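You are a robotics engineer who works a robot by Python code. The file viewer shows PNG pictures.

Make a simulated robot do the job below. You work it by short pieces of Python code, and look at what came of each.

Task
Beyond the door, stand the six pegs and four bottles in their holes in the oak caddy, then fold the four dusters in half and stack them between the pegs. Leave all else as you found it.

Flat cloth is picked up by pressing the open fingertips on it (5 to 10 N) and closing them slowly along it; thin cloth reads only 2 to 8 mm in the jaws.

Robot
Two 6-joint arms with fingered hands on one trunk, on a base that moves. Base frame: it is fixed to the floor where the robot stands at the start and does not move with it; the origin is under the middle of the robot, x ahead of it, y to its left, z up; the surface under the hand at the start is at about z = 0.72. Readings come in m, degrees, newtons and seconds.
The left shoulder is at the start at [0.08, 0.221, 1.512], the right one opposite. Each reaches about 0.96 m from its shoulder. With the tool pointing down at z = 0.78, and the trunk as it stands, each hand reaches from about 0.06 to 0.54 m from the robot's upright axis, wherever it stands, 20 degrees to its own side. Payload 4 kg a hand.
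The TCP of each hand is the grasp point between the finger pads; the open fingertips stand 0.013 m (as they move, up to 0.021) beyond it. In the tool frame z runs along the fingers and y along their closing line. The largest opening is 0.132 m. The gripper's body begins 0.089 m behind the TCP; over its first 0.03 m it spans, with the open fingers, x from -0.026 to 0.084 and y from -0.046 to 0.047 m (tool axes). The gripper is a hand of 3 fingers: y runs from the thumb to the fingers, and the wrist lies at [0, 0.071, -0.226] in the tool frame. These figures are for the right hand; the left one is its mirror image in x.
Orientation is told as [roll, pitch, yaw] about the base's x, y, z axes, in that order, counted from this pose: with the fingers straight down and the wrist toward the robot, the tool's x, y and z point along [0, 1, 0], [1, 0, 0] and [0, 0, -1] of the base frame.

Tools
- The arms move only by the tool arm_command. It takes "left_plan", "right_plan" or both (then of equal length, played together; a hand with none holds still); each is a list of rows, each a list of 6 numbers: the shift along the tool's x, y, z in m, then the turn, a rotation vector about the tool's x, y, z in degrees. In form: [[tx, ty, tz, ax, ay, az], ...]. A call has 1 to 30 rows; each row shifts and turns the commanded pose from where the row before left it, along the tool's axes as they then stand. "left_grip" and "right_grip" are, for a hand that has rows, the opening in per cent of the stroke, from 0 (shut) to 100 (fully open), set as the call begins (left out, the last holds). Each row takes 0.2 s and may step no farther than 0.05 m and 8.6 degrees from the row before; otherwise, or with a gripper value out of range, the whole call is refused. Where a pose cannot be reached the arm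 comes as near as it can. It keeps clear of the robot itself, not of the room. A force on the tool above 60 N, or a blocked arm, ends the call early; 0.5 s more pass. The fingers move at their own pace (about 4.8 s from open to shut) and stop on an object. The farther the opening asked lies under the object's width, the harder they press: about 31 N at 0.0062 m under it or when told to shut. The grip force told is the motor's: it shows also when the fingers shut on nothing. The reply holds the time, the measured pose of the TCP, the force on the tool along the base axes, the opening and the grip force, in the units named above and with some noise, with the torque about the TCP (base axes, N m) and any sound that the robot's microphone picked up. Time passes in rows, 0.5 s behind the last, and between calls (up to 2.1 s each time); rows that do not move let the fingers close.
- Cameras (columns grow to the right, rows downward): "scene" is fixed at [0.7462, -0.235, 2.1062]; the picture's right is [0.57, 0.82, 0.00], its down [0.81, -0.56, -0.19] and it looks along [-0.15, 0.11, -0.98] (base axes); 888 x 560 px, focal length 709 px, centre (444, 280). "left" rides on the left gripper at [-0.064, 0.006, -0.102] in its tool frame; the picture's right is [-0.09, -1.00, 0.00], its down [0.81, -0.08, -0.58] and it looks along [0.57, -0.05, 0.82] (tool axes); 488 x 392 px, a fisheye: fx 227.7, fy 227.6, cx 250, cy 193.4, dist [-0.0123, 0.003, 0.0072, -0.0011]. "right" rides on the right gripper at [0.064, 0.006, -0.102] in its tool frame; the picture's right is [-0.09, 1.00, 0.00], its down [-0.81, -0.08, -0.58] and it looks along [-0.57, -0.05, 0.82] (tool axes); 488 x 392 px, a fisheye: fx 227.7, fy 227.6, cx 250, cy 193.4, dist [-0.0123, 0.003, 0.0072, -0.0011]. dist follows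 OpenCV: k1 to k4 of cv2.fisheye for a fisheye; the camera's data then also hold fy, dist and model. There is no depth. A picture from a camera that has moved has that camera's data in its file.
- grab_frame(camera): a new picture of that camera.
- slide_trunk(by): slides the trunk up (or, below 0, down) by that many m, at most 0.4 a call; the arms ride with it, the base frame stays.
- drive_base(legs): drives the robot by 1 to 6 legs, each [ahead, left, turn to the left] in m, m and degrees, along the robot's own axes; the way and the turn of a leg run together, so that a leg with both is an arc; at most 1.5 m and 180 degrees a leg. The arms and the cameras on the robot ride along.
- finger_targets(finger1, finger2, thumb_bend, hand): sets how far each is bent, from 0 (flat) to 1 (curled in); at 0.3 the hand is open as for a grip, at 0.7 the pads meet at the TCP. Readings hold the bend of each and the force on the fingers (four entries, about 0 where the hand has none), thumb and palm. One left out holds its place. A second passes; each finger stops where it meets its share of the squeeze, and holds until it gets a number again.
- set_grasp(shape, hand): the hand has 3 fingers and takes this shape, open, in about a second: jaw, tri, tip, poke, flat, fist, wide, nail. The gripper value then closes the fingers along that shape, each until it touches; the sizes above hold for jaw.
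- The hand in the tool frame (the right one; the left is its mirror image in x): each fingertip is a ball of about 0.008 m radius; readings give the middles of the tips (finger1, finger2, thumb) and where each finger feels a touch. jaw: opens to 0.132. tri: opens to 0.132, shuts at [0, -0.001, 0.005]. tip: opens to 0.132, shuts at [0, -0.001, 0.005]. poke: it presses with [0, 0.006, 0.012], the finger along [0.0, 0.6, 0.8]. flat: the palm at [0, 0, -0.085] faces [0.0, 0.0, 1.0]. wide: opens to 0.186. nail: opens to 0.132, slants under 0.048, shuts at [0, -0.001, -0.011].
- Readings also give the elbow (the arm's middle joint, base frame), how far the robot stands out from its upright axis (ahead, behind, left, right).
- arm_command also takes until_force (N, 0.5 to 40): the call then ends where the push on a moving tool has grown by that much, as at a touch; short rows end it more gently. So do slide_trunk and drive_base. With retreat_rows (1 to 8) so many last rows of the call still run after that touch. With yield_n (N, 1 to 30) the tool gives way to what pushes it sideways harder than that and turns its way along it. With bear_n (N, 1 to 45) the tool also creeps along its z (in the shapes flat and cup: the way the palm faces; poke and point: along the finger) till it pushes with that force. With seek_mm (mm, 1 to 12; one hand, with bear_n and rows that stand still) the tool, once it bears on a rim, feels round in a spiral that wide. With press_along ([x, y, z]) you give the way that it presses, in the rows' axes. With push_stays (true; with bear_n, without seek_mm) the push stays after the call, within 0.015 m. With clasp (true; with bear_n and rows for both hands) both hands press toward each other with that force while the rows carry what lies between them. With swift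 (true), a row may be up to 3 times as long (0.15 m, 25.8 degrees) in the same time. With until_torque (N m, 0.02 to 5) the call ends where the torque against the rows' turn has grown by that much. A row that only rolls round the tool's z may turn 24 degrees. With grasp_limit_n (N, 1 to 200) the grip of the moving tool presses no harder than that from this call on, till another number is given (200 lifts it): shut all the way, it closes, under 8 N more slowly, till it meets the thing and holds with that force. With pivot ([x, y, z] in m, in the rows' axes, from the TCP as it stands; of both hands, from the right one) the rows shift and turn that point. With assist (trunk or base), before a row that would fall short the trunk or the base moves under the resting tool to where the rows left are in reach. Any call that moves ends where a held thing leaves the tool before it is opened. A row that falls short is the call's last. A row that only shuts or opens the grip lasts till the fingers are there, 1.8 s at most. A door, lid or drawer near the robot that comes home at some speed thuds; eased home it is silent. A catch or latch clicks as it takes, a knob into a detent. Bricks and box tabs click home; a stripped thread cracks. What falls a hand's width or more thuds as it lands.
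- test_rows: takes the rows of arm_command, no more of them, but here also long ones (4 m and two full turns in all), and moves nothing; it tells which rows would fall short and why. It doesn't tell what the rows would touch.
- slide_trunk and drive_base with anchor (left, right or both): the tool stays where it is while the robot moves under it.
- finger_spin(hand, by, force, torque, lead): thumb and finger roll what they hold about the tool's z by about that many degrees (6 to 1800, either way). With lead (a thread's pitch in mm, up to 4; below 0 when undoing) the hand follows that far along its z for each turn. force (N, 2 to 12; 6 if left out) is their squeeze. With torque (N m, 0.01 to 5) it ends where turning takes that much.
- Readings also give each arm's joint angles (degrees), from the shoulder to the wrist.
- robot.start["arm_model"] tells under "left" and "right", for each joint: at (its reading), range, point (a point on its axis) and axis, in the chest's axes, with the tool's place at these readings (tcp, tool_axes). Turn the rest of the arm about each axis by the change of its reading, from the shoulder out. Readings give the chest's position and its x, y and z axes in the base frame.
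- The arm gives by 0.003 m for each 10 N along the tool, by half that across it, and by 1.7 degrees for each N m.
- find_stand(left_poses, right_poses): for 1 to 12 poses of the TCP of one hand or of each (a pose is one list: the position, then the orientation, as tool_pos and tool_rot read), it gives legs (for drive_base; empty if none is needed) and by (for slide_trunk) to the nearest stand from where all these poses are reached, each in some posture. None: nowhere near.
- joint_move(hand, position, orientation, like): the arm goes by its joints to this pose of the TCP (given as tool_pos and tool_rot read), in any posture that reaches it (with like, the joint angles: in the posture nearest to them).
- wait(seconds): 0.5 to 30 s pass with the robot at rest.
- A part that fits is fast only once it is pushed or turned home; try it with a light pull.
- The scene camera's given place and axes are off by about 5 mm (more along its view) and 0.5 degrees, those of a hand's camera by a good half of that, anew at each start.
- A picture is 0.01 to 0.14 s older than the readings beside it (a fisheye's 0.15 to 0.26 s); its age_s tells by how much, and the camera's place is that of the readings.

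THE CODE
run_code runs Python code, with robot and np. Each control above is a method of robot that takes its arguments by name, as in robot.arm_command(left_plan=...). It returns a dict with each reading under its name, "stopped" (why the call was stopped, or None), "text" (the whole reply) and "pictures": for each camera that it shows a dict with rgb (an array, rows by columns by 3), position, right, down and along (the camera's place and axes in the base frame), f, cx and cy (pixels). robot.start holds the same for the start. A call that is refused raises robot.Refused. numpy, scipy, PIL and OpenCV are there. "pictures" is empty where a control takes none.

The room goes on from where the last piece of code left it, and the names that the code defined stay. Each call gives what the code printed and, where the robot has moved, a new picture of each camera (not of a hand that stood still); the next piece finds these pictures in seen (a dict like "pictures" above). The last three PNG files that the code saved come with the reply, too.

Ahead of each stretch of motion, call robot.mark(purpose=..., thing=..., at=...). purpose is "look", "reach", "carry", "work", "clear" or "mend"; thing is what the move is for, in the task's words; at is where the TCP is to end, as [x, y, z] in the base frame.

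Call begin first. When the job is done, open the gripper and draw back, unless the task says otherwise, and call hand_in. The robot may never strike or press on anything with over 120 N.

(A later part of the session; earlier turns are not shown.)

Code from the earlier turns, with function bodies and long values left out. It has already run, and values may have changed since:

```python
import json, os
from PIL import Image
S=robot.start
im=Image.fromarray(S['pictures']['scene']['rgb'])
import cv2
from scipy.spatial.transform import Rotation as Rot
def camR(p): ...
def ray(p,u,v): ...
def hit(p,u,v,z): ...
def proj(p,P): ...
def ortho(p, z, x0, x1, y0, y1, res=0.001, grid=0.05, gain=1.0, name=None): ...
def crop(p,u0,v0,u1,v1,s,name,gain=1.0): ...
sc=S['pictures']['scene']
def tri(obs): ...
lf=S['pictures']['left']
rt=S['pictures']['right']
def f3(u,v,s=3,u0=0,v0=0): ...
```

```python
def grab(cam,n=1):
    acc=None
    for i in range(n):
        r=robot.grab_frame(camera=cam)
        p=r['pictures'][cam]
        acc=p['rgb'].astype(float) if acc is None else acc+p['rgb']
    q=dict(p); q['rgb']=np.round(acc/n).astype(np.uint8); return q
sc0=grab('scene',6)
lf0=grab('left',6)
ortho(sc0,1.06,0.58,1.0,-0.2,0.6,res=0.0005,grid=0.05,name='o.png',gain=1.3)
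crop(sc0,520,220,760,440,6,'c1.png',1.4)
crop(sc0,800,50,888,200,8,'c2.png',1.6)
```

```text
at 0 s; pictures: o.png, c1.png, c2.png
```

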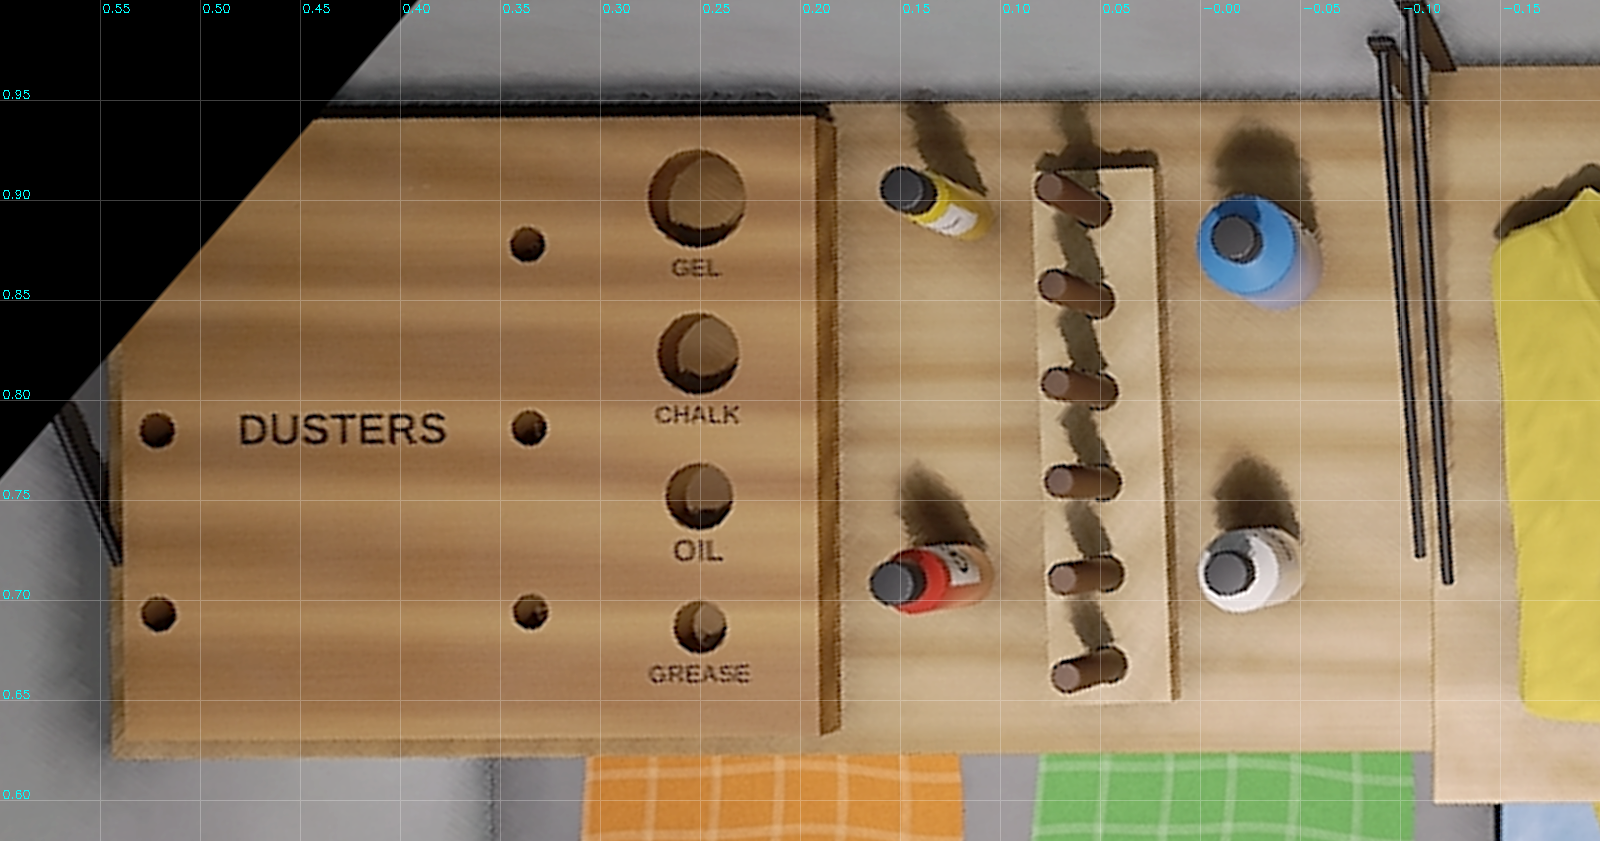

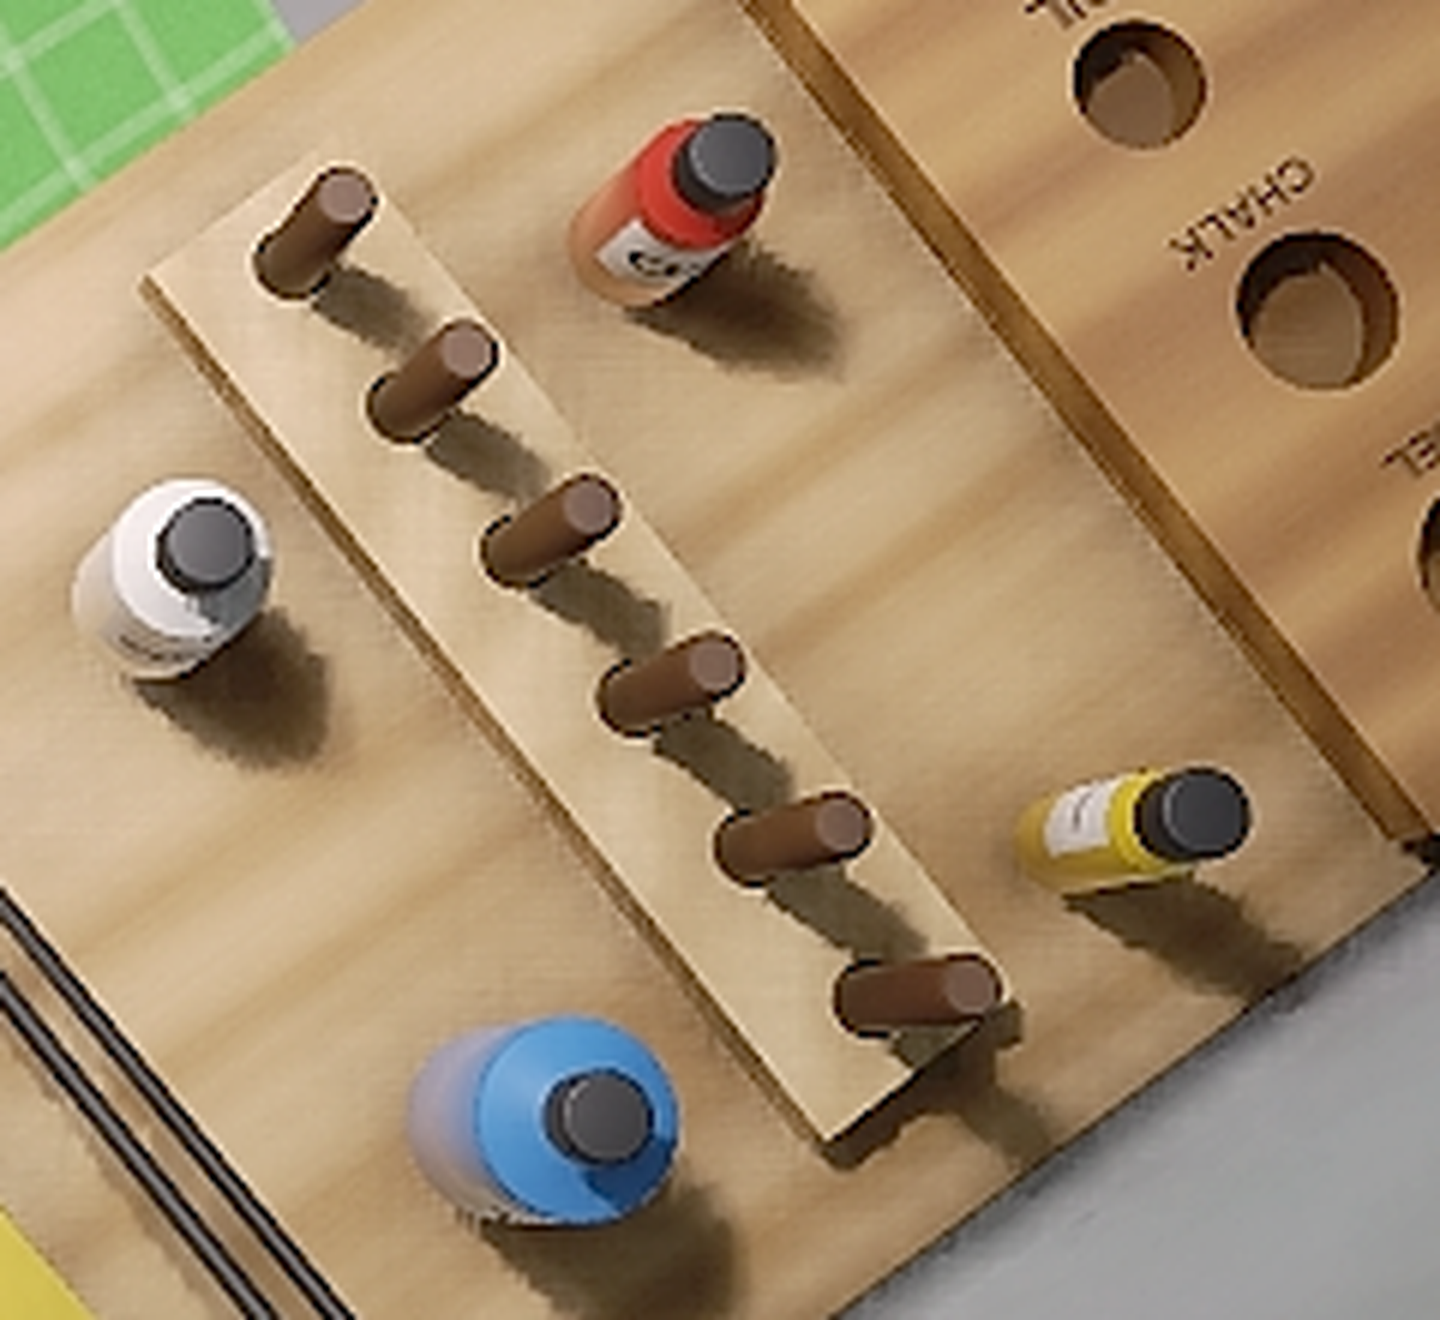

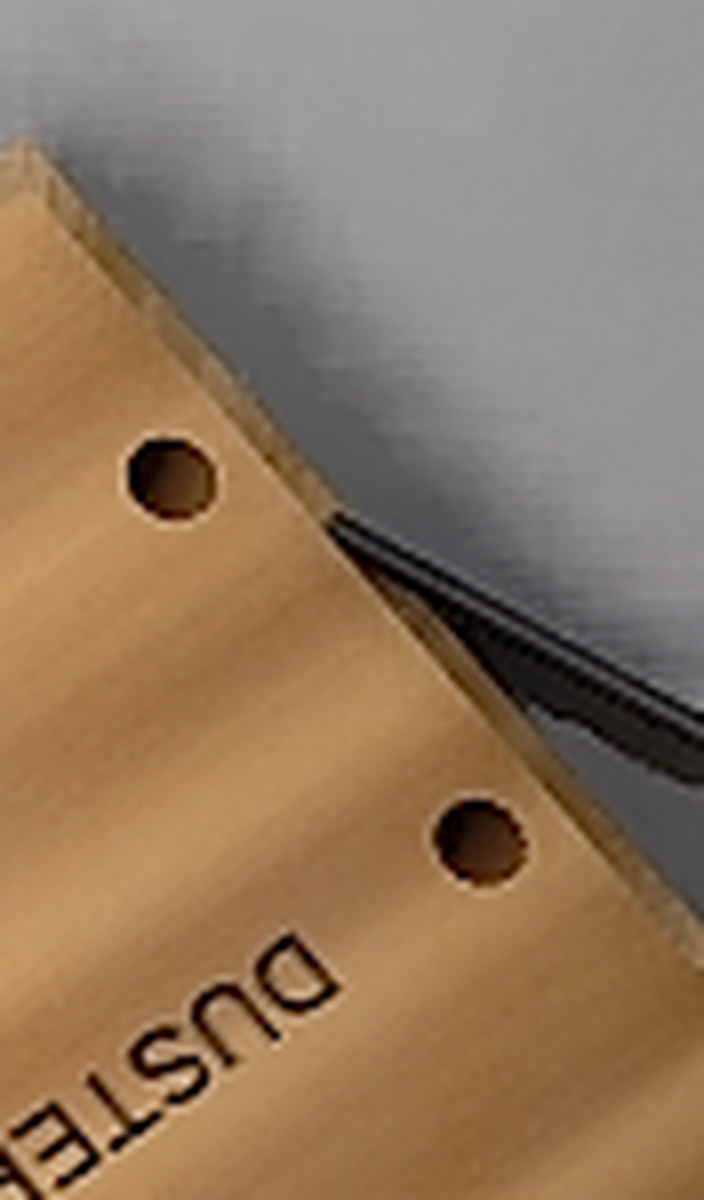

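```python
from scipy.optimize import least_squares
AM=S['arm_model']
R0=np.array([[0,1,0],[1,0,0],[0,0,-1.]]).T
def rpy2R(r): return Rot.from_euler('xyz',r,degrees=True).as_matrix()@R0
def R2rpy(R): return Rot.from_matrix(R@R0.T).as_euler('xyz',degrees=True)
print(rpy2R(S['left_tool_rot']).T.round(3), AM['left']['tool_axes'])
def rodr(a,t):
    K=np.array([[0,-a[2],a[1]],[a[2],0,-a[0]],[-a[1],a[0],0]])
    return np.eye(3)+np.sin(t)*K+(1-np.cos(t))*K@K
IDX=[0,1,3,4,5,6]
MOD={}
for h in('left','right'):
    m=AM[h]; ax=np.array(m['axis'])[IDX]; ax/=np.linalg.norm(ax,axis=1)[:,None]
    U,_,Vt=np.linalg.svd(np.array(m['tool_axes']).T)
    MOD[h]=dict(at=np.array(m['at'])[IDX],rng=np.array(m['range'])[IDX],pt=np.array(m['point'])[IDX],ax=ax,tcp=np.array(m['tcp']),R=U@Vt)
def fk(h,q,chest,jac=False):
    m=MOD[h]; cp,cR=chest
    R=cR.copy(); t=np.array(cp,float); pts=[];axs=[]
    for i in range(6):
        pts.append(R@m['pt'][i]+t); axs.append(R@m['ax'][i])
        Ri=rodr(m['ax'][i],np.radians(q[i]-m['at'][i]))
        t=t+R@(m['pt'][i]-Ri@m['pt'][i]); R=R@Ri
    p=R@m['tcp']+t; Rt=R@m['R']; pts=np.array(pts); axs=np.array(axs)
    if jac:
        J=np.vstack([np.cross(axs,p-pts).T,axs.T]); return p,Rt,pts,J
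    return p,Rt,pts
def ik(h,p,R,chest,q0,lim=True,it=60):
    q=np.array(q0,float); rg=MOD[h]['rng']
    for k in range(it):
        pp,RR,pts,J=fk(h,q,chest,True)
        e=np.r_[p-pp,Rot.from_matrix(R@RR.T).as_rotvec()]
        W=np.array([1,1,1,.25,.25,.25])
        if np.linalg.norm(e*W)<1e-4: break
        Jw=J*W[:,None]
        dq=np.linalg.solve(Jw.T@Jw+1e-4*np.eye(6),Jw.T@(e*W))
        n=np.abs(dq).max()
        if n>0.4: dq*=0.4/n
        q=q+np.degrees(dq)
        if lim: q=np.clip(q,rg[:,0],rg[:,1])
    return q,np.linalg.norm(e*W)
def wrap(a): return (a+180)%360-180
def ik_all(h,p,R,chest):
    out=[]
    sg=1 if h=='left' else -1
    az=np.degrees(np.arctan2(p[1]-chest[0][1]-sg*0.22,p[0]-chest[0][0]-0.08))*sg
    for q0 in ([az,30,70,0,-60,120],[az,30,70,0,-60,-120],[az,30,70,0,-60,0]):
        q,e=ik(h,p,R,chest,q0,lim=False)
        if e<1e-3 and q[2]>0:
            q=wrap(q)
            f=q.copy(); f[3]=wrap(q[3]+180); f[4]=-q[4]; f[5]=wrap(q[5]+180)
            f,e2=ik(h,p,R,chest,f,lim=False)
            out=[q,wrap(f)] ; break
    out.sort(key=lambda q:q[4])
    return out
def margin(h,q):
    rg=MOD[h]['rng']; return np.minimum(q-rg[:,0],rg[:,1]-q).min()
def chest_of(r): return (np.array(r['chest position']),np.array(r['chest axes']).T)
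def q_of(r,h): return np.array(r[h+'_joint angles'])[IDX]
for h in MOD:
    p,R,pts=fk(h,q_of(S,h),chest_of(S)); print(h,p.round(4),R2rpy(R).round(1)); print(pts.round(3))
    print([q.round(0) for q in ik_all(h,p,R,chest_of(S))])
ch=(np.array([0.09,0.1,1.512]),np.eye(3))
for P in ([0.67,0.05,1.11],[0.9,0.05,1.11],[0.69,0.52,1.11],[0.88,0.52,1.11]):
  for yaw in (-170,-150,-120,-90,90,120,150,170):
    s=ik_all('left',np.array(P),rpy2R([0,0,yaw]),ch)
    print(P,yaw,[(q.round(0).tolist(),round(margin('left',q))) for q in s])
```

```text
[[-0.06   0.937  0.344]
 [ 0.941 -0.062  0.334]
 [ 0.334  0.343 -0.878]] [[-0.0617, 0.9374, 0.3426], [0.9393, -0.0616, 0.3376], [0.3376, 0.3427, -0.8767]]
left [0.3589 0.509  0.9823] [ 21.4 -19.5  -3.8]
[[0.08  0.221 1.615]
 [0.08  0.221 1.512]
 [0.082 0.222 1.135]
 [0.174 0.293 1.132]
 [0.35  0.427 1.204]
 [0.325 0.448 1.142]]
[array([  37.,   -5.,  113.,  -29., -111.,  -40.]), array([ 37.,  -5., 113., 151., 111., 140.])]
right [ 0.5265 -0.6811  1.0856] [ 0.1 -0.1  0. ]
[[ 0.08  -0.221  1.615]
 [ 0.08  -0.221  1.512]
 [ 0.352 -0.464  1.417]
 [ 0.427 -0.53   1.358]
 [ 0.597 -0.681  1.311]
 [ 0.552 -0.681  1.258]]
[array([  42.,   66.,   16.,  -27., -112.,  -45.]), array([ 42.,  66.,  16., 153., 112., 135.])]
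[0.67, 0.05, 1.11] -170 [([-33.0, 27.0, 93.0, -26.0, -89.0, -144.0], 26), ([-33.0, 27.0, 93.0, 154.0, 89.0, 36.0], 10)]
[0.67, 0.05, 1.11] -150 [([-35.0, 30.0, 89.0, -36.0, -97.0, -127.0], 18), ([-35.0, 30.0, 89.0, 144.0, 97.0, 53.0], 18)]
[0.67, 0.05, 1.11] -120 [([-35.0, 35.0, 79.0, -44.0, -112.0, -102.0], 3), ([-35.0, 35.0, 79.0, 136.0, 112.0, 78.0], 3)]
[0.67, 0.05, 1.11] -90 [([-34.0, 41.0, 69.0, -42.0, -127.0, -77.0], -12), ([-34.0, 41.0, 69.0, 138.0, 127.0, 103.0], -12)]
[0.67, 0.05, 1.11] 90 [([-22.0, 30.0, 88.0, 37.0, -99.0, 124.0], 16), ([-22.0, 30.0, 88.0, -143.0, 99.0, -56.0], 16)]
[0.67, 0.05, 1.11] 120 [([-24.0, 26.0, 94.0, 22.0, -87.0, 150.0], 22), ([-24.0, 26.0, 94.0, -158.0, 87.0, -30.0], 6)]
[0.67, 0.05, 1.11] 150 [([-28.0, 25.0, 97.0, 1.0, -82.0, 178.0], -6), ([-28.0, 25.0, 97.0, -179.0, 82.0, -2.0], -15)]
[0.67, 0.05, 1.11] 170 [([-31.0, 25.0, 96.0, -13.0, -84.0, -162.0], 10), ([-31.0, 25.0, 96.0, 167.0, 84.0, 18.0], -3)]
[0.9, 0.05, 1.11] -170 []
[0.9, 0.05, 1.11] -150 []
[0.9, 0.05, 1.11] -120 []
[0.9, 0.05, 1.11] -90 []
[0.9, 0.05, 1.11] 90 []
[0.9, 0.05, 1.11] 120 []
[0.9, 0.05, 1.11] 150 []
[0.9, 0.05, 1.11] 170 []
[0.69, 0.52, 1.11] -170 [([22.0, 23.0, 100.0, 8.0, -84.0, 170.0], 2), ([22.0, 23.0, 100.0, -172.0, 84.0, -10.0], -8)]
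[0.69, 0.52, 1.11] -150 [([19.0, 23.0, 100.0, -7.0, -83.0, -171.0], 1), ([19.0, 23.0, 100.0, 173.0, 83.0, 9.0], -9)]
[0.69, 0.52, 1.11] -120 [([16.0, 25.0, 96.0, -27.0, -90.0, -143.0], 25), ([16.0, 25.0, 96.0, 153.0, 90.0, 37.0], 11)]
[0.69, 0.52, 1.11] -90 [([14.0, 30.0, 89.0, -40.0, -103.0, -119.0], 12), ([14.0, 30.0, 89.0, 140.0, 103.0, 61.0], 12)]
[0.69, 0.52, 1.11] 90 [([27.0, 37.0, 75.0, 44.0, -125.0, 85.0], -10), ([27.0, 37.0, 75.0, -136.0, 125.0, -95.0], -10)]
[0.69, 0.52, 1.11] 120 [([28.0, 32.0, 85.0, 43.0, -109.0, 110.0], 6), ([28.0, 32.0, 85.0, -137.0, 109.0, -70.0], 6)]
[0.69, 0.52, 1.11] 150 [([27.0, 27.0, 94.0, 33.0, -95.0, 134.0], 20), ([27.0, 27.0, 94.0, -147.0, 95.0, -46.0], 17)]
[0.69, 0.52, 1.11] 170 [([25.0, 24.0, 98.0, 21.0, -88.0, 151.0], 21), ([25.0, 24.0, 98.0, -159.0, 88.0, -29.0], 5)]
[0.88, 0.52, 1.11] -170 [([16.0, 54.0, 44.0, 4.0, -59.0, 173.0], -1), ([16.0, 54.0, 44.0, -176.0, 59.0, -7.0], -12)]
[0.88, 0.52, 1.11] -150 [([14.0, 55.0, 43.0, -12.0, -59.0, -162.0], 10), ([14.0, 55.0, 43.0, 168.0, 59.0, 18.0], -4)]
[0.88, 0.52, 1.11] -120 [([11.0, 62.0, 28.0, -32.0, -65.0, -124.0], 26), ([11.0, 62.0, 28.0, 148.0, 65.0, 56.0], 16)]
[0.88, 0.52, 1.11] -90 []
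[0.88, 0.52, 1.11] 90 []
[0.88, 0.52, 1.11] 120 []
[0.88, 0.52, 1.11] 150 [([20.0, 63.0, 27.0, 33.0, -65.0, 123.0], 25), ([20.0, 63.0, 27.0, -147.0, 65.0, -57.0], 17)]
[0.88, 0.52, 1.11] 170 [([18.0, 56.0, 40.0, 20.0, -61.0, 148.0], 24), ([18.0, 56.0, 40.0, -160.0, 61.0, -32.0], 4)]
at 0 s; pictures: none, as the robot has not moved
```

```python
def Rg(yaw,tilt):
    # closing line (tool y) horizontal at azimuth yaw; tilt>0 swings the fingers toward tool -x (left hand: camera on top)
    return rpy2R([0,0,yaw])@Rot.from_rotvec([0,-np.radians(tilt),0]).as_matrix()
print(Rg(180,40).round(2))
for bx,by,cz in ((0.1,0.0,1.45),(0.1,0.15,1.45)):
  ch=(np.array([bx,by,cz]),np.eye(3)); print('base',bx,by,cz)
  for P in ([0.667,0.047,1.11],[0.76,0.05,1.11],[0.9,0.053,1.11],[0.693,0.521,1.11],[0.877,0.521,1.11],[0.693,0.336,1.11],[0.877,0.336,1.11]):
    row=[]
    for yaw in (70,90,110,130,150,165,180,195,210):
        s=ik_all('left',np.array(P),Rg(yaw,40),ch)
        row.append(f"{yaw}:"+(f"{s[0][3]:.0f}/{s[0][4]:.0f}/{s[0][5]:.0f}" if s else '-'))
    print(P,' '.join(row))
```

```text
[[-0.   -1.    0.  ]
 [-0.77  0.    0.64]
 [-0.64  0.   -0.77]]
base 0.1 0.0 1.45
[0.667, 0.047, 1.11] 70:47/-97/85 90:28/-85/102 110:6/-78/122 130:-17/-79/143 150:-35/-84/161 165:-45/-90/173 180:-52/-97/-176 195:-57/-104/-165 210:-59/-111/-155
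[0.76, 0.05, 1.11] 70:48/-94/79 90:31/-82/97 110:10/-74/117 130:-12/-72/139 150:-31/-76/160 165:-42/-81/174 180:-49/-87/-172 195:-54/-94/-159 210:-55/-99/-144
[0.9, 0.053, 1.11] 70:49/-85/67 90:35/-73/87 110:16/-63/110 130:-7/-58/136 150:-29/-59/163 165:-43/-61/-176 180:- 195:- 210:-
[0.693, 0.521, 1.11] 70:63/-127/44 90:61/-113/60 110:52/-99/75 130:37/-86/91 150:17/-77/110 165:1/-73/127 180:-16/-74/143 195:-30/-77/158 210:-41/-82/172
[0.877, 0.521, 1.11] 70:- 90:54/-93/48 110:47/-81/69 130:32/-68/89 150:12/-59/114 165:-6/-56/134 180:-23/-55/156 195:-39/-56/179 210:-
[0.693, 0.336, 1.11] 70:65/-119/63 90:55/-105/76 110:40/-91/91 130:20/-81/109 150:-3/-77/130 165:-19/-79/146 180:-33/-83/159 195:-43/-88/172 210:-51/-95/-177
[0.877, 0.336, 1.11] 70:56/-103/50 90:50/-90/68 110:37/-77/87 130:18/-67/108 150:-5/-63/133 165:-21/-63/151 180:-35/-66/170 195:-46/-70/-172 210:-
base 0.1 0.15 1.45
[0.667, 0.047, 1.11] 70:34/-84/95 90:13/-76/115 110:-9/-74/136 130:-28/-77/157 150:-43/-84/175 165:-50/-90/-172 180:-54/-97/-160 195:-55/-103/-146 210:-52/-106/-128
[0.76, 0.05, 1.11] 70:38/-82/87 90:19/-72/108 110:-3/-67/131 130:-24/-69/154 150:-40/-74/175 165:-48/-79/-169 180:-53/-83/-150 195:- 210:-
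[0.9, 0.053, 1.11] 70:43/-73/72 90:27/-61/95 110:4/-53/122 130:-21/-49/154 150:- 165:- 180:- 195:- 210:-
[0.693, 0.521, 1.11] 70:65/-121/60 90:57/-107/73 110:43/-93/88 130:24/-82/105 150:1/-77/126 165:-15/-77/142 180:-30/-81/156 195:-41/-86/169 210:-49/-93/-179
[0.877, 0.521, 1.11] 70:56/-104/46 90:51/-91/65 110:39/-78/84 130:21/-68/105 150:-1/-62/129 165:-18/-62/148 180:-33/-64/167 195:-45/-68/-174 210:-
[0.693, 0.336, 1.11] 70:58/-108/74 90:43/-94/88 110:24/-83/106 130:1/-78/127 150:-21/-80/147 165:-34/-84/161 180:-44/-90/172 195:-52/-97/-177 210:-57/-104/-166
[0.877, 0.336, 1.11] 70:53/-96/62 90:43/-83/80 110:26/-71/100 130:4/-65/123 150:-18/-64/148 165:-32/-66/166 180:-44/-70/-176 195:-52/-72/-155 210:-
at 0 s; pictures: none, as the robot has not moved
```

```python
from scipy.spatial.transform import Slerp
ST={'r':S}
def upd(r):
    ST['r']=r; return r
def pose(h):
    r=ST['r']; return np.array(r[h+'_tool_pos'],float),rpy2R(r[h+'_tool_rot'])
def show(r,hs=('left',)):
    s=f"t={r['t']} stop={r['stopped']}"
    for h in hs: s+=f"\n {h}: p={r[h+'_tool_pos']} rot={r[h+'_tool_rot']} F={r[h+'_force']} open={r[h+'_opening']} gf={r[h+'_finger_force']} q={np.round(q_of(r,h)).tolist()}"
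    for k in r:
        if 'sound' in k or 'heard' in k: s+=f"\n {k}: {r[k]}"
    print(s)
BOX={'table':([0.38,-0.95,0.0],[0.95,0.55,0.72]),'shelf':([0.622,-0.115,1.012],[0.95,0.55,1.037]),
 'caddy':([0.63,0.19,1.03],[0.945,0.54,1.06]),'wallL':([-0.4,0.553,0],[1.1,0.8,2.5]),'wallF':([0.945,-1,0],[1.2,0.6,2.5]),
 'wallR':([-0.4,-1.2,0],[1.1,-0.94,2.5]),'shelfR':([0.61,-0.95,1.135],[0.95,-0.105,1.21]),'wallB':([-0.45,0.3,0],[-0.32,0.6,2.5]),
 'pink':([0.42,-0.9,0.72],[0.6,-0.72,0.9])}
CAP={'stayL':([0.715,0.543,1.037],[0.945,0.543,1.22],0.004),'stayR':([0.72,-0.108,1.037],[0.945,-0.108,1.22],0.004)}
def hand_spheres(h,p,R,op):
    sx=1 if h=='right' else -1; L=[]
    yt=op/2+0.008; yk=0.042+0.22*op
    for x,sy in((0.012,1),(-0.012,1),(0,-1)):
        a=np.array([x*1.2,sy*0.036,-0.085]);k=np.array([x*1.1,sy*(yk-0.006),-0.035]);t=np.array([x,sy*yt,0.008])
        for s in(0,.33,.66): L.append((a+(k-a)*s,0.013))
        for s in(0,.25,.5,.75): L.append((k+(t-k)*s,0.011-0.002*s))
        L.append((t,0.008))
    for y in(-0.02,0,0.02):
        for z in(-0.11,-0.135): L.append((np.array([0,y,z]),0.031))
    L+= [(np.array([sx*0.064,0.006,-0.104]),0.024),(np.array([sx*0.04,0.006,-0.11]),0.02),(np.array([0,0.025,-0.172]),0.045),(np.array([0,0.048,-0.2]),0.045),(np.array([0,0.071,-0.226]),0.055)]
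    return np.array([p+R@c for c,_ in L]),np.array([r for _,r in L])
def arm_spheres(h,q,chest,op):
    p,R,pts=fk(h,q,chest); C,r=hand_spheres(h,p,R,op); C=list(C); r=list(r)
    for a,b,rr in((pts[1],pts[2],0.06),(pts[2],pts[3],0.06),(pts[3],pts[4],0.045)):
        for s in np.linspace(0,1,7): C.append(a+(b-a)*s); r.append(rr)
    return np.array(C),np.array(r)
def clear(C,r,skip=()):
    best=(9,None,None)
    for n,(lo,hi) in BOX.items():
        if n in skip: continue
        d=np.linalg.norm(np.maximum(np.maximum(np.array(lo)-C,C-np.array(hi)),0),axis=1)-r
        if d.min()<best[0]: best=(d.min(),n,int(d.argmin()))
    for n,(a,b,rr) in CAP.items():
        if n in skip: continue
        a=np.array(a);b=np.array(b); s=np.clip((C-a)@(b-a)/((b-a)@(b-a)),0,1)
        d=np.linalg.norm(C-a-s[:,None]*(b-a),axis=1)-r-rr
        if d.min()<best[0]: best=(d.min(),n,int(d.argmin()))
    return best
def path(wps,n=None,v=0.04,w=7.0,blend=0.0,ease=True):
    # wps: [(p,R),...]; returns n poses after the first, corners rounded, eased ends
    P=np.array([a for a,_ in wps],float); Q=Rot.from_matrix(np.array([b for _,b in wps]))
    c=[max(np.linalg.norm(P[i+1]-P[i])/v,np.degrees((Q[i].inv()*Q[i+1]).magnitude())/w,1e-3) for i in range(len(P)-1)]
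    T=np.r_[0,np.cumsum(c)]; sl=Slerp(T,Q)
    if n is None: n=int(np.ceil(T[-1]+(1.0 if ease else 0)))
    wt=np.ones(n)
    if ease and n>=3: wt[0]=wt[-1]=0.5
    ts=np.cumsum(wt)/wt.sum()*T[-1]; out=[]
    for t in ts:
        t=min(t,T[-1]); b=min(blend,t,T[-1]-t)
        tt=np.clip(t+np.linspace(-b,b,9),0,T[-1])
        p=np.array([np.interp(tt,T,P[:,k]).mean() for k in range(3)])
        out.append((p,sl(tt).mean().as_matrix()))
    return out
def rows_of(p0,R0_,poses):
    rows=[];p,R=p0,R0_
    for pn,Rn in poses:
        rows.append([float(x) for x in np.r_[R.T@(pn-p),np.degrees(Rot.from_matrix(R.T@Rn).as_rotvec())]]); p,R=pn,Rn
    return rows
def check(h,poses,op=0.05,chest=None,q0=None,skip=(),verbose=False):
    chest=chest or chest_of(ST['r']); q=q_of(ST['r'],h) if q0 is None else q0
    worst=(9,);mm=999;me=0;qs=[];mj=0
    for i,(p,R) in enumerate(poses):
        qn,e=ik(h,p,R,chest,q); mj=max(mj,np.abs(qn-q).max()); q=qn; qs.append(q); c=clear(*arm_spheres(h,q,chest,op),skip=skip)
        if verbose: print(i,p.round(3),q.round(0),round(e,4),round(c[0],3),c[1:])
        if c[0]<worst[0]: worst=(round(c[0],3),c[1],c[2],i)
        mm=min(mm,margin(h,q)); me=max(me,e)
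    print(f'{h}: n={len(poses)} ik_err={me:.4f} jmargin={mm:.0f} maxjstep={mj:.0f} clear={worst} qend={q.round(0)}')
    return qs
def go(left=None,right=None,lg=None,rg=None,quiet=False,**kw):
    a={}
    if left is not None: a['left_plan']=rows_of(*pose('left'),left)
    if right is not None: a['right_plan']=rows_of(*pose('right'),right)
    if lg is not None: a['left_grip']=float(lg)
    if rg is not None: a['right_grip']=float(rg)
    r=upd(robot.arm_command(**a,**kw))
    if not quiet: show(r,[h for h,x in(('left',left),('right',right)) if x is not None])
    return r
def pct(op): return 100*op/0.132
V=lambda *a: np.array(a,float)
pl=path([pose('left'),(V(0.39,0.43,1.08),Rg(35,25)),(V(0.50,0.33,1.22),Rg(90,40))],blend=2)
qs=check('left',pl,0.1,verbose=True)
pr=path([pose('right'),(V(0.40,-0.60,1.04),Rg(25,0)),(V(0.31,-0.42,1.0),Rg(90,0))],n=len(pl),blend=2)
qs2=check('right',pr,0.13,verbose=True)
print(robot.test_rows(left_plan=rows_of(*pose('left'),pl),right_plan=rows_of(*pose('right'),pr))['text'])
for cz in(1.512,1.45):
  ch=(V(0.085,0.04,cz),np.eye(3))
  for P,yaw in (([0.9,0.053,1.11],95),([0.877,0.521,1.11],170),([0.9,0.251,1.11],100),([0.865,-0.04,1.11],90)):
    print(cz,P,[q.round(0) for q in ik_all('left',V(*P),Rg(yaw,40),ch)][:1])
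```

```text
0 [0.363 0.504 0.988] [  37.   -4.  113.  -27. -115.  -40.] 0.0019 0.028 ('wallL', 7)
1 [0.366 0.494 0.999] [  38.   -1.  113.  -24. -115.  -39.] 0.0507 0.016 ('wallL', 7)
2 [0.37  0.485 1.011] [  39.    3.  114.  -21. -115.  -38.] 0.1016 0.004 ('wallL', 7)
3 [0.373 0.476 1.022] [  39.    6.  114.  -17. -115.  -36.] 0.1552 -0.008 ('wallL', 7)
4 [0.376 0.467 1.033] [  40.    9.  116.  -12. -115.  -33.] 0.2131 -0.011 ('wallL', 3)
5 [0.38  0.458 1.045] [  42.   11.  119.   -5. -115.  -27.] 0.2779 -0.013 ('wallL', 2)
6 [0.383 0.449 1.056] [  46.   14.  125.   10. -115.  -16.] 0.352 -0.013 ('wallL', 0)
7 [0.388 0.439 1.069] [  55.   16.  123.   36. -115.    4.] 0.3814 -0.042 ('wallL', 34)
8 [0.395 0.429 1.082] [  57.   17.  117.   52. -115.   21.] 0.3578 -0.055 ('wallL', 34)
9 [0.404 0.418 1.097] [  56.   18.  113.   62. -115.   33.] 0.32 -0.055 ('wallL', 34)
10 [0.416 0.407 1.112] [  54.   17.  113.   69. -115.   44.] 0.2757 -0.055 ('wallL', 34)
11 [0.428 0.395 1.129] [  51.   15.  115.   72. -115.   52.] 0.2283 -0.049 ('wallL', 34)
12 [0.441 0.383 1.145] [  48.   13.  118.   73. -115.   60.] 0.1824 -0.023 ('wallL', 34)
13 [0.454 0.371 1.162] [  45.   11.  122.   73. -115.   66.] 0.1383 0.005 ('wallL', 34)
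14 [0.467 0.36  1.179] [  42.   10.  126.   72. -115.   71.] 0.0961 0.032 ('wallL', 34)
15 [0.48  0.348 1.195] [  38.    9.  129.   69. -115.   77.] 0.0563 0.058 ('wallL', 34)
16 [0.493 0.336 1.212] [  35.    8.  133.   65. -115.   82.] 0.019 0.084 ('wallL', 34)
17 [0.5  0.33 1.22] [  33.    8.  134.   63. -115.   85.] 0.0016 0.097 ('wallL', 34)
left: n=18 ik_err=0.3814 jmargin=0 maxjstep=26 clear=(np.float64(-0.055), 'wallL', 34, 8) qend=[  33.    8.  134.   63. -115.   85.]
0 [ 0.516 -0.674  1.079] [ 23. 124.   2.  69. 115. 172.] 1.0782 0.266 ('wallF', 34)
1 [ 0.491 -0.658  1.071] [ 21. 124.   2.  55.  99. 172.] 1.1654 0.262 ('wallF', 34)
2 [ 0.466 -0.642  1.062] [ 22. 124.   2.  52.  73. 172.] 1.2035 0.243 ('wallF', 7)
3 [ 0.443 -0.626  1.054] [ 24. 124.   2.  67.  49. 172.] 1.1916 0.157 ('wallF', 7)
4 [ 0.423 -0.61   1.047] [ 24. 124.   2. 104.  44. 172.] 1.1492 0.129 ('wallF', 7)
5 [ 0.406 -0.594  1.041] [ 22. 124.   2. 127.  64. 172.] 1.0489 0.127 ('wallF', 7)
6 [ 0.393 -0.579  1.036] [ 19. 124.   2. 126.  94. 172.] 0.9499 0.163 ('wallF', 7)
7 [ 0.382 -0.564  1.032] [ 16. 124.   2. 101. 115. 172.] 1.0067 0.244 ('wallF', 34)
8 [ 0.374 -0.549  1.029] [ 15. 124.   2.  66. 115. 172.] 1.1529 0.242 ('wallF', 34)
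9 [ 0.367 -0.533  1.025] [ 16. 124.   2.  50.  82. 172.] 1.2575 0.239 ('wallF', 7)
10 [ 0.359 -0.518  1.022] [ 16. 124.   2.  75.  47. 172.] 1.233 0.11 ('wallF', 7)
11 [ 0.352 -0.503  1.018] [ 14. 124.   2. 119.  61. 172.] 1.1391 0.091 ('wallF', 7)
12 [ 0.344 -0.488  1.015] [ 11. 124.   2. 120.  99. 172.] 1.0251 0.139 ('wallF', 7)
13 [ 0.336 -0.473  1.012] [  8. 124.   2.  84. 115. 172.] 1.1312 0.227 ('wallF', 34)
14 [ 0.329 -0.458  1.008] [  8. 124.   2.  50. 101. 172.] 1.2791 0.227 ('wallF', 34)
15 [ 0.321 -0.443  1.005] [  8. 124.   2.  64.  54. 172.] 1.2822 0.1 ('wallF', 7)
16 [ 0.314 -0.428  1.002] [  5. 124.   2. 116.  61. 172.] 1.2 0.064 ('wallF', 7)
17 [ 0.31 -0.42  1.  ] [  2. 124.   2. 117. 102. 172.] 1.0853 0.115 ('wallF', 7)
right: n=18 ik_err=1.2822 jmargin=0 maxjstep=85 clear=(np.float64(0.064), 'wallF', 7, 16) qend=[  2. 124.   2. 117. 102. 172.]
left hand would fall short: row 2, 3, 4, 5, 6, 7, 8, 9, 10, 11, 17, 18 (row 2: joint 5 at its end (1 is at the shoulder); short by 0.015 m and 7.0 degrees; another posture of the arm reaches the last pose; with assist the robot looks for a place from which the rows are in reach)
right hand would fall short: row 1, 2, 3, 4, 5, 6, 7, 8, 9, 10, 11, 13 (row 1: joint 5 at its end (1 is at the shoulder); short by 0.01 m and 1.0 degrees; another posture of the arm reaches the last pose; with assist the robot looks for a place from which the rows are in reach)
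left fingertips at the last pose, as now bent (base frame): [[0.511, 0.405, 1.224], [0.493, 0.405, 1.209], [0.502, 0.256, 1.217]]
right fingertips at the last pose, as now bent (base frame): [[0.296, -0.344, 0.996], [0.32, -0.344, 0.996], [0.308, -0.493, 0.997]]
1.512 [0.9, 0.053, 1.11] [array([-14.,  39.,  64.,  31., -58.,  88.])]
1.512 [0.877, 0.521, 1.11] [array([ 12.,  44.,  54., -18., -47., 149.])]
1.512 [0.9, 0.251, 1.11] [array([  3.,  35.,  71.,  39., -68.,  79.])]
1.512 [0.865, -0.04, 1.11] [array([-23.,  38.,  65.,  29., -57.,  92.])]
1.45 [0.9, 0.053, 1.11] [array([-14.,  41.,  70.,  29., -65.,  94.])]
1.45 [0.877, 0.521, 1.11] [array([ 12.,  46.,  61., -16., -55., 146.])]
1.45 [0.9, 0.251, 1.11] [array([  3.,  37.,  77.,  37., -74.,  85.])]
1.45 [0.865, -0.04, 1.11] [array([-23.,  41.,  71.,  27., -64.,  96.])]
at 0 s; pictures: scene
```

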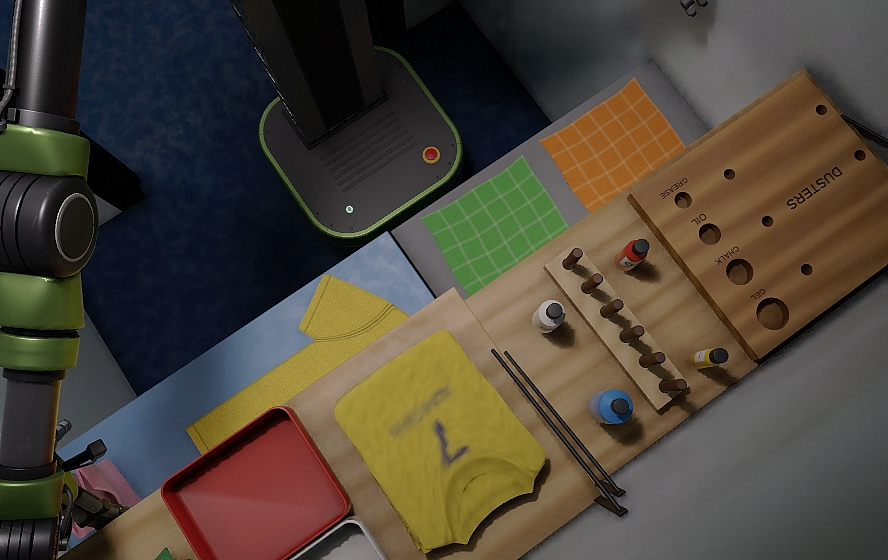

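```python
for by,cz in ((0.05,1.45),(0.18,1.40)):
  ch=(V(0.085,by,cz),np.eye(3)); print('by',by)
  for h,ys in(('right',(0.285,-0.015)),('left',(0.44,0.15))):
    for y in ys:
      for x in(0.42,0.69):
        row=[]
        for yaw in (0,90,120,150,180,210,240,270):
            s=ik_all(h,V(x,y,0.735),Rg(yaw,0),ch)
            row.append(f"{yaw}:"+(f"{s[0][3]:.0f}/{s[0][4]:.0f}/{s[0][5]:.0f}" if s else '-'))
        s=ik_all(h,V(x,y,0.735),Rg(180,0),ch)
        print(h,x,y,' '.join(row), s[0][:3].round(0) if s else None)
```

```text
by 0.05
right 0.42 0.285 0:- 90:- 120:- 150:-43/-70/-62 180:-44/-59/-92 210:-33/-42/-126 240:-0/-33/-179 270:33/-42/127 [-68.  24.  44.]
right 0.69 0.285 0:- 90:- 120:- 150:- 180:- 210:- 240:- 270:- None
right 0.42 -0.015 0:17/-113/27 90:-30/-104/-49 120:-38/-89/-71 150:-41/-70/-93 180:-33/-48/-124 210:-1/-35/-178 240:32/-47/126 270:41/-68/95 [-40. -18.  94.]
right 0.69 -0.015 0:- 90:- 120:- 150:-43/-47/-103 180:-22/-33/-146 210:19/-32/151 240:43/-46/106 270:- [-19.  22.  47.]
left 0.42 0.44 0:-19/-112/-29 90:29/-105/48 120:38/-90/70 150:41/-71/92 180:34/-50/122 210:4/-36/173 240:-31/-45/-130 270:-41/-67/-97 [ 42. -17.  93.]
left 0.69 0.44 0:- 90:- 120:- 150:44/-48/100 180:24/-33/144 210:-18/-31/-154 240:-43/-45/-107 270:- [20. 23. 45.]
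left 0.42 0.15 0:14/-115/22 90:41/-72/90 120:36/-51/118 150:7/-35/170 180:-30/-44/-131 210:-41/-66/-97 240:-39/-86/-74 270:-32/-102/-53 [-33. -21.  96.]
left 0.69 0.15 0:- 90:- 120:43/-49/103 150:23/-34/146 180:-18/-33/-153 210:-41/-47/-108 240:-47/-60/-75 270:- [-15.  20.  50.]
by 0.18
right 0.42 0.285 0:29/-110/48 90:-23/-115/-36 120:-35/-103/-62 150:-40/-87/-85 180:-37/-68/-111 210:-21/-51/-146 240:9/-47/166 270:32/-59/124 [-60.  -0.  86.]
right 0.69 0.285 0:- 90:- 120:- 150:- 180:-36/-39/-122 210:-2/-31/-177 240:34/-38/126 270:- [-35.  38.  29.]
right 0.42 -0.015 0:3/-126/5 90:-37/-99/-71 120:-40/-79/-93 150:-34/-57/-121 180:-7/-42/-169 210:27/-50/135 240:39/-71/102 270:39/-92/79 [ -8. -28. 109.]
right 0.69 -0.015 0:- 90:-39/-84/-72 120:-40/-68/-98 150:-30/-52/-130 180:-3/-42/-175 210:26/-49/137 240:40/-65/103 270:40/-81/76 [-3. 13. 69.]
left 0.42 0.44 0:-5/-126/-8 90:37/-101/69 120:40/-82/91 150:35/-59/117 180:11/-42/163 210:-25/-48/-140 240:-39/-69/-104 270:-40/-90/-81 [ 12. -28. 109.]
left 0.69 0.44 0:- 90:39/-84/70 120:41/-69/97 150:31/-52/128 180:4/-42/173 210:-25/-48/-139 240:-39/-64/-105 270:-41/-81/-77 [ 5. 14. 68.]
left 0.42 0.15 0:26/-116/42 90:36/-65/116 120:17/-48/154 150:-15/-48/-156 180:-35/-64/-117 210:-40/-84/-91 240:-37/-102/-68 270:-26/-115/-43 [-53.  -9.  95.]
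left 0.69 0.15 0:- 90:44/-61/89 120:33/-47/124 150:5/-37/172 180:-27/-43/-137 210:-42/-57/-99 240:- 270:- [-29.  26.  50.]
at 0 s; pictures: none, as the robot has not moved
```

```python
def jpath(h,qs,n,chest=None,ease=True):
    chest=chest or chest_of(ST['r']); qs=np.array(qs,float)
    c=np.r_[0,np.cumsum(np.linalg.norm(np.diff(qs,axis=0),axis=1))]
    from scipy.interpolate import PchipInterpolator
    f=PchipInterpolator(c,qs); tt=np.linspace(0,c[-1],200); F=[fk(h,f(t),chest)[:2] for t in tt]
    d=[max(np.linalg.norm(F[i+1][0]-F[i][0])/0.04,np.degrees(Rot.from_matrix(F[i][1].T@F[i+1][1]).magnitude())/7.0) for i in range(199)]
    D=np.r_[0,np.cumsum(d)]
    if n is None: n=int(np.ceil(D[-1]+1))
    wt=np.ones(n); wt[0]=wt[-1]=0.5
    ts=np.interp(np.cumsum(wt)/wt.sum()*D[-1],D,tt)
    Q=[f(t) for t in ts]
    return [fk(h,q,chest)[:2] for q in Q],Q,D[-1]
def jcheck(h,Q,op,chest=None,verbose=False):
    chest=chest or chest_of(ST['r']); w=(9,)
    for i,q in enumerate(Q):
        c=clear(*arm_spheres(h,q,chest,op))
        if verbose: p,R,_=fk(h,q,chest); print(i,p.round(3),R2rpy(R).round(0),q.round(0),round(c[0],3),c[1:])
        if c[0]<w[0]: w=(round(c[0],3),c[1],c[2],i)
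    print(h,'clear',w)
ch=chest_of(S)
qL=ik_all('left',V(0.52,0.27,1.22),Rg(100,40),ch)[0]; print(qL)
qm=ik_all('left',V(0.42,0.33,1.06),Rg(60,10),ch)[0]; print(qm)
pl,QL,n=jpath('left',[q_of(S,'left'),qL],None); print(n); jcheck('left',QL,0.12,verbose=True)
qR=ik_all('right',V(0.28,-0.38,0.93),Rg(95,0),ch)[1]; print(qR)
pr,QR,n=jpath('right',[q_of(S,'right'),qR],len(pl)); print(n); jcheck('right',QR,0.13,verbose=True)
print(robot.test_rows(left_plan=rows_of(*fk('left',q_of(S,'left'),ch)[:2],pl),right_plan=rows_of(*fk('right',q_of(S,'right'),ch)[:2],pr))['text'])
```

```text
[  18.16697542    4.28437778  139.18842088   46.60929289 -103.6343362
   95.162663  ]
[  29.07843691    5.87746739  114.38363514   47.43104964 -142.88085739
   60.39063357]
17.973786268528713
0 [0.37  0.509 0.989] [ 22. -22.  -2.] [  37.   -5.  114.  -27. -111.  -37.] 0.025 ('wallL', 7)
1 [0.39  0.507 1.002] [ 22. -28.   2.] [  36.   -5.  115.  -23. -111.  -30.] 0.022 ('wallL', 7)
2 [0.409 0.505 1.017] [ 22. -34.   6.] [  35.   -4.  117.  -19. -110.  -23.] 0.02 ('wallL', 7)
3 [0.427 0.501 1.032] [ 20. -39.  11.] [  34.   -4.  118.  -15. -110.  -16.] 0.019 ('wallL', 7)
4 [0.444 0.496 1.047] [ 16. -44.  18.] [  33.   -3.  119.  -12. -109.   -9.] 0.02 ('wallL', 7)
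5 [0.458 0.49  1.063] [ 10. -49.  26.] [  32.   -3.  121.   -8. -109.   -2.] 0.022 ('wallL', 7)
6 [0.472 0.482 1.078] [  3. -52.  36.] [  31.   -2.  122.   -3. -109.    6.] 0.025 ('wallL', 7)
7 [0.484 0.473 1.093] [ -6. -53.  47.] [  30.   -2.  123.    1. -108.   13.] 0.029 ('wallL', 7)
8 [0.494 0.462 1.107] [-16. -53.  58.] [  29.   -1.  125.    5. -108.   20.] 0.036 ('wallL', 7)
9 [0.504 0.45  1.121] [-25. -51.  69.] [  28.   -1.  126.    9. -107.   28.] 0.044 ('wallL', 7)
10 [0.512 0.435 1.134] [-32. -47.  78.] [  27.    0.  128.   13. -107.   36.] 0.054 ('wallL', 7)
11 [0.518 0.419 1.147] [-37. -42.  85.] [  26.    1.  129.   18. -106.   43.] 0.066 ('wallL', 7)
12 [0.523 0.401 1.159] [-41. -37.  91.] [  24.    1.  131.   22. -106.   51.] 0.081 ('wallL', 7)
13 [0.527 0.381 1.17 ] [-43. -30.  94.] [  23.    2.  132.   26. -106.   59.] 0.098 ('wallL', 7)
14 [0.529 0.36  1.181] [-44. -24.  97.] [  22.    2.  134.   31. -105.   67.] 0.117 ('caddy', 23)
15 [0.529 0.336 1.192] [-44. -17.  98.] [  21.    3.  135.   35. -105.   75.] 0.129 ('caddy', 23)
16 [0.527 0.311 1.203] [-43. -10.  99.] [  20.    3.  137.   40. -104.   83.] 0.144 ('caddy', 23)
17 [0.523 0.284 1.214] [-41.  -3. 100.] [  19.    4.  138.   44. -104.   91.] 0.162 ('caddy', 23)
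18 [0.52 0.27 1.22] [-40.  -0. 100.] [  18.    4.  139.   47. -104.   95.] 0.172 ('caddy', 23)
left clear (np.float64(0.019), 'wallL', 7, 3)
[ 24.60272319 -26.10618914 121.99944594 144.87305105  76.28538068
  62.90423802]
14.029009643630934
0 [ 0.531 -0.676  1.071] [ 0. -1.  2.] [ 41.  67.  12. 153. 108. 135.] 0.014 ('shelfR', 10)
1 [ 0.537 -0.665  1.043] [ 1. -2.  7.] [ 40.  62.  18. 153. 106. 131.] 0.004 ('shelfR', 33)
2 [ 0.54  -0.651  1.015] [ 1. -4. 12.] [ 39.  57.  24. 152. 104. 127.] -0.016 ('shelfR', 34)
3 [ 0.54  -0.635  0.989] [ 1. -5. 18.] [ 38.  51.  30. 152. 102. 122.] -0.032 ('shelfR', 34)
4 [ 0.537 -0.617  0.965] [ 1. -6. 23.] [ 37.  46.  37. 151. 100. 118.] -0.025 ('shelfR', 34)
5 [ 0.53  -0.598  0.943] [ 1. -7. 28.] [ 36.  40.  43. 151.  99. 114.] -0.014 ('shelfR', 34)
6 [ 0.521 -0.579  0.924] [ 1. -8. 34.] [ 36.  35.  50. 150.  97. 110.] -0.0 ('shelfR', 34)
7 [ 0.509 -0.559  0.908] [ 0. -8. 39.] [ 35.  30.  56. 150.  95. 106.] 0.016 ('shelfR', 34)
8 [ 0.494 -0.538  0.894] [-0. -9. 45.] [ 34.  24.  62. 149.  93. 102.] 0.035 ('shelfR', 34)
9 [ 0.477 -0.518  0.884] [-0. -9. 50.] [ 33.  19.  69. 149.  91.  98.] 0.057 ('shelfR', 34)
10 [ 0.458 -0.498  0.877] [-1. -8. 56.] [ 32.  14.  75. 148.  90.  93.] 0.081 ('shelfR', 34)
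11 [ 0.437 -0.478  0.873] [-1. -8. 61.] [ 31.   8.  81. 148.  88.  89.] 0.106 ('shelfR', 34)
12 [ 0.414 -0.46   0.872] [-1. -7. 67.] [ 30.   3.  88. 147.  86.  85.] 0.127 ('table', 23)
13 [ 0.391 -0.442  0.875] [-2. -6. 72.] [ 29.  -3.  94. 147.  84.  81.] 0.132 ('table', 23)
14 [ 0.366 -0.425  0.882] [-1. -5. 77.] [ 28.  -8. 101. 146.  82.  77.] 0.142 ('table', 23)
15 [ 0.341 -0.41   0.892] [-1. -4. 83.] [ 27. -13. 107. 146.  81.  73.] 0.158 ('table', 23)
16 [ 0.316 -0.397  0.905] [-1. -2. 88.] [ 26. -19. 113. 146.  79.  69.] 0.178 ('table', 23)
17 [ 0.292 -0.385  0.921] [-0. -1. 93.] [ 25. -24. 119. 145.  77.  65.] 0.202 ('table', 15)
18 [ 0.28 -0.38  0.93] [ 0. -0. 95.] [ 25. -26. 122. 145.  76.  63.] 0.215 ('table', 23)
right clear (np.float64(-0.032), 'shelfR', 34, 3)
right hand would fall short: row 19 (row 19: the arm would meet the robot's body; short by 0.016 m and 3.0 degrees; the last pose is in reach with the trunk moved by -0.15 m; with assist the robot looks for a place from which the rows are in reach)
left fingertips at the last pose, as now bent (base frame): [[0.521, 0.345, 1.223], [0.503, 0.342, 1.208], [0.537, 0.197, 1.216]]
right fingertips at the last pose, as now bent (base frame): [[0.262, -0.307, 0.925], [0.286, -0.305, 0.925], [0.287, -0.454, 0.926]]
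at 0 s; pictures: scene
```

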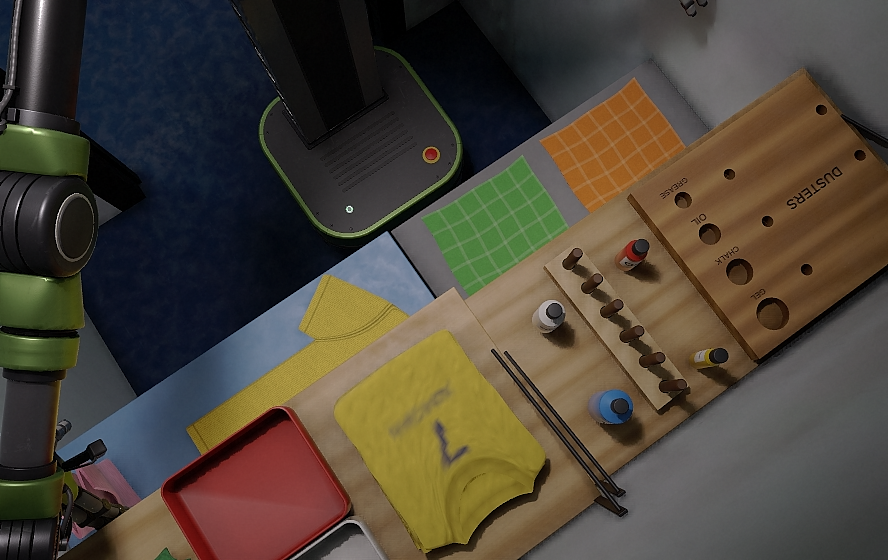

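```python
pl,QL,n=jpath('left',[q_of(S,'left'),V(27,-3,119,-12,-110,-9),qL],None); print(n); jcheck('left',QL,0.13)
qR=ik_all('right',V(0.32,-0.42,0.92),Rg(90,0),ch)[1]; print(qR)
pr,QR,n=jpath('right',[q_of(S,'right'),V(50,62,16,153,108,130),V(48,30,62,150,98,105),qR],len(pl)); print(n); jcheck('right',QR,0.13,verbose=True)
rl=rows_of(*fk('left',q_of(S,'left'),ch)[:2],pl); rr=rows_of(*fk('right',q_of(S,'right'),ch)[:2],pr)
print(robot.test_rows(left_plan=rl,right_plan=rr)['text'])
print(max(np.linalg.norm(r[:3]) for r in rl+rr),max(np.linalg.norm(r[3:]) for r in rl+rr))
```

```text
17.717288593896473
left clear (np.float64(0.031), 'wallL', 7, 0)
[ 28.16287891 -16.77391275 113.75674367 144.58843133  78.00097794
  63.4573605 ]
16.552739838485227
0 [ 0.512 -0.689  1.078] [ 1.  0. -1.] [ 43.  69.  10. 153. 108. 136.] 0.029 ('shelfR', 3)
1 [ 0.482 -0.706  1.063] [ 2.  0. -2.] [ 46.  66.  12. 153. 108. 134.] 0.042 ('shelfR', 34)
2 [ 0.453 -0.718  1.046] [ 3.  0. -4.] [ 49.  64.  14. 153. 108. 131.] 0.051 ('shelfR', 34)
3 [ 0.442 -0.71   1.014] [ 5. -1.  0.] [ 50.  58.  21. 153. 107. 127.] 0.051 ('shelfR', 34)
4 [ 0.442 -0.701  0.987] [ 5. -4.  6.] [ 50.  50.  32. 152. 106. 121.] 0.057 ('shelfR', 34)
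5 [ 0.443 -0.695  0.972] [ 2. -7. 11.] [ 49.  44.  41. 152. 103. 116.] 0.066 ('pink', 23)
6 [ 0.442 -0.685  0.961] [-0. -9. 17.] [ 49.  38.  51. 151. 101. 111.] 0.056 ('pink', 23)
7 [ 0.436 -0.669  0.95 ] [ -2. -10.  24.] [ 48.  32.  60. 150.  99. 107.] 0.053 ('pink', 23)
8 [ 0.425 -0.646  0.937] [ -3. -10.  30.] [ 47.  26.  67. 150.  96. 101.] 0.062 ('pink', 23)
9 [ 0.415 -0.62   0.927] [-4. -9. 37.] [ 46.  20.  74. 149.  94.  97.] 0.076 ('pink', 23)
10 [ 0.407 -0.593  0.92 ] [-5. -9. 43.] [ 44.  15.  80. 148.  92.  92.] 0.093 ('pink', 23)
11 [ 0.398 -0.567  0.915] [-5. -8. 49.] [ 43.  10.  86. 148.  90.  88.] 0.112 ('pink', 22)
12 [ 0.389 -0.541  0.912] [-5. -7. 56.] [ 41.   6.  91. 147.  88.  84.] 0.131 ('pink', 22)
13 [ 0.378 -0.515  0.911] [-4. -5. 62.] [ 38.   1.  96. 147.  86.  80.] 0.151 ('pink', 22)
14 [ 0.367 -0.491  0.911] [-4. -4. 68.] [ 36.  -3. 100. 146.  85.  76.] 0.172 ('pink', 23)
15 [ 0.355 -0.469  0.912] [-3. -3. 75.] [ 34.  -7. 104. 146.  83.  73.] 0.177 ('table', 23)
16 [ 0.341 -0.448  0.914] [-2. -2. 81.] [ 32. -11. 108. 145.  81.  69.] 0.182 ('table', 15)
17 [ 0.327 -0.429  0.918] [-1. -1. 87.] [ 29. -15. 112. 145.  79.  65.] 0.186 ('table', 15)
18 [ 0.32 -0.42  0.92] [ 0. -0. 90.] [ 28. -17. 114. 145.  78.  63.] 0.19 ('table', 15)
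right clear (np.float64(0.029), 'shelfR', 3, 0)
every row is in reach
left fingertips at the last pose, as now bent (base frame): [[0.521, 0.345, 1.223], [0.503, 0.342, 1.208], [0.537, 0.197, 1.216]]
right fingertips at the last pose, as now bent (base frame): [[0.308, -0.345, 0.915], [0.332, -0.345, 0.915], [0.32, -0.494, 0.916]]
0.038054316875283316 6.887785075910516
at 0 s; pictures: scene
```

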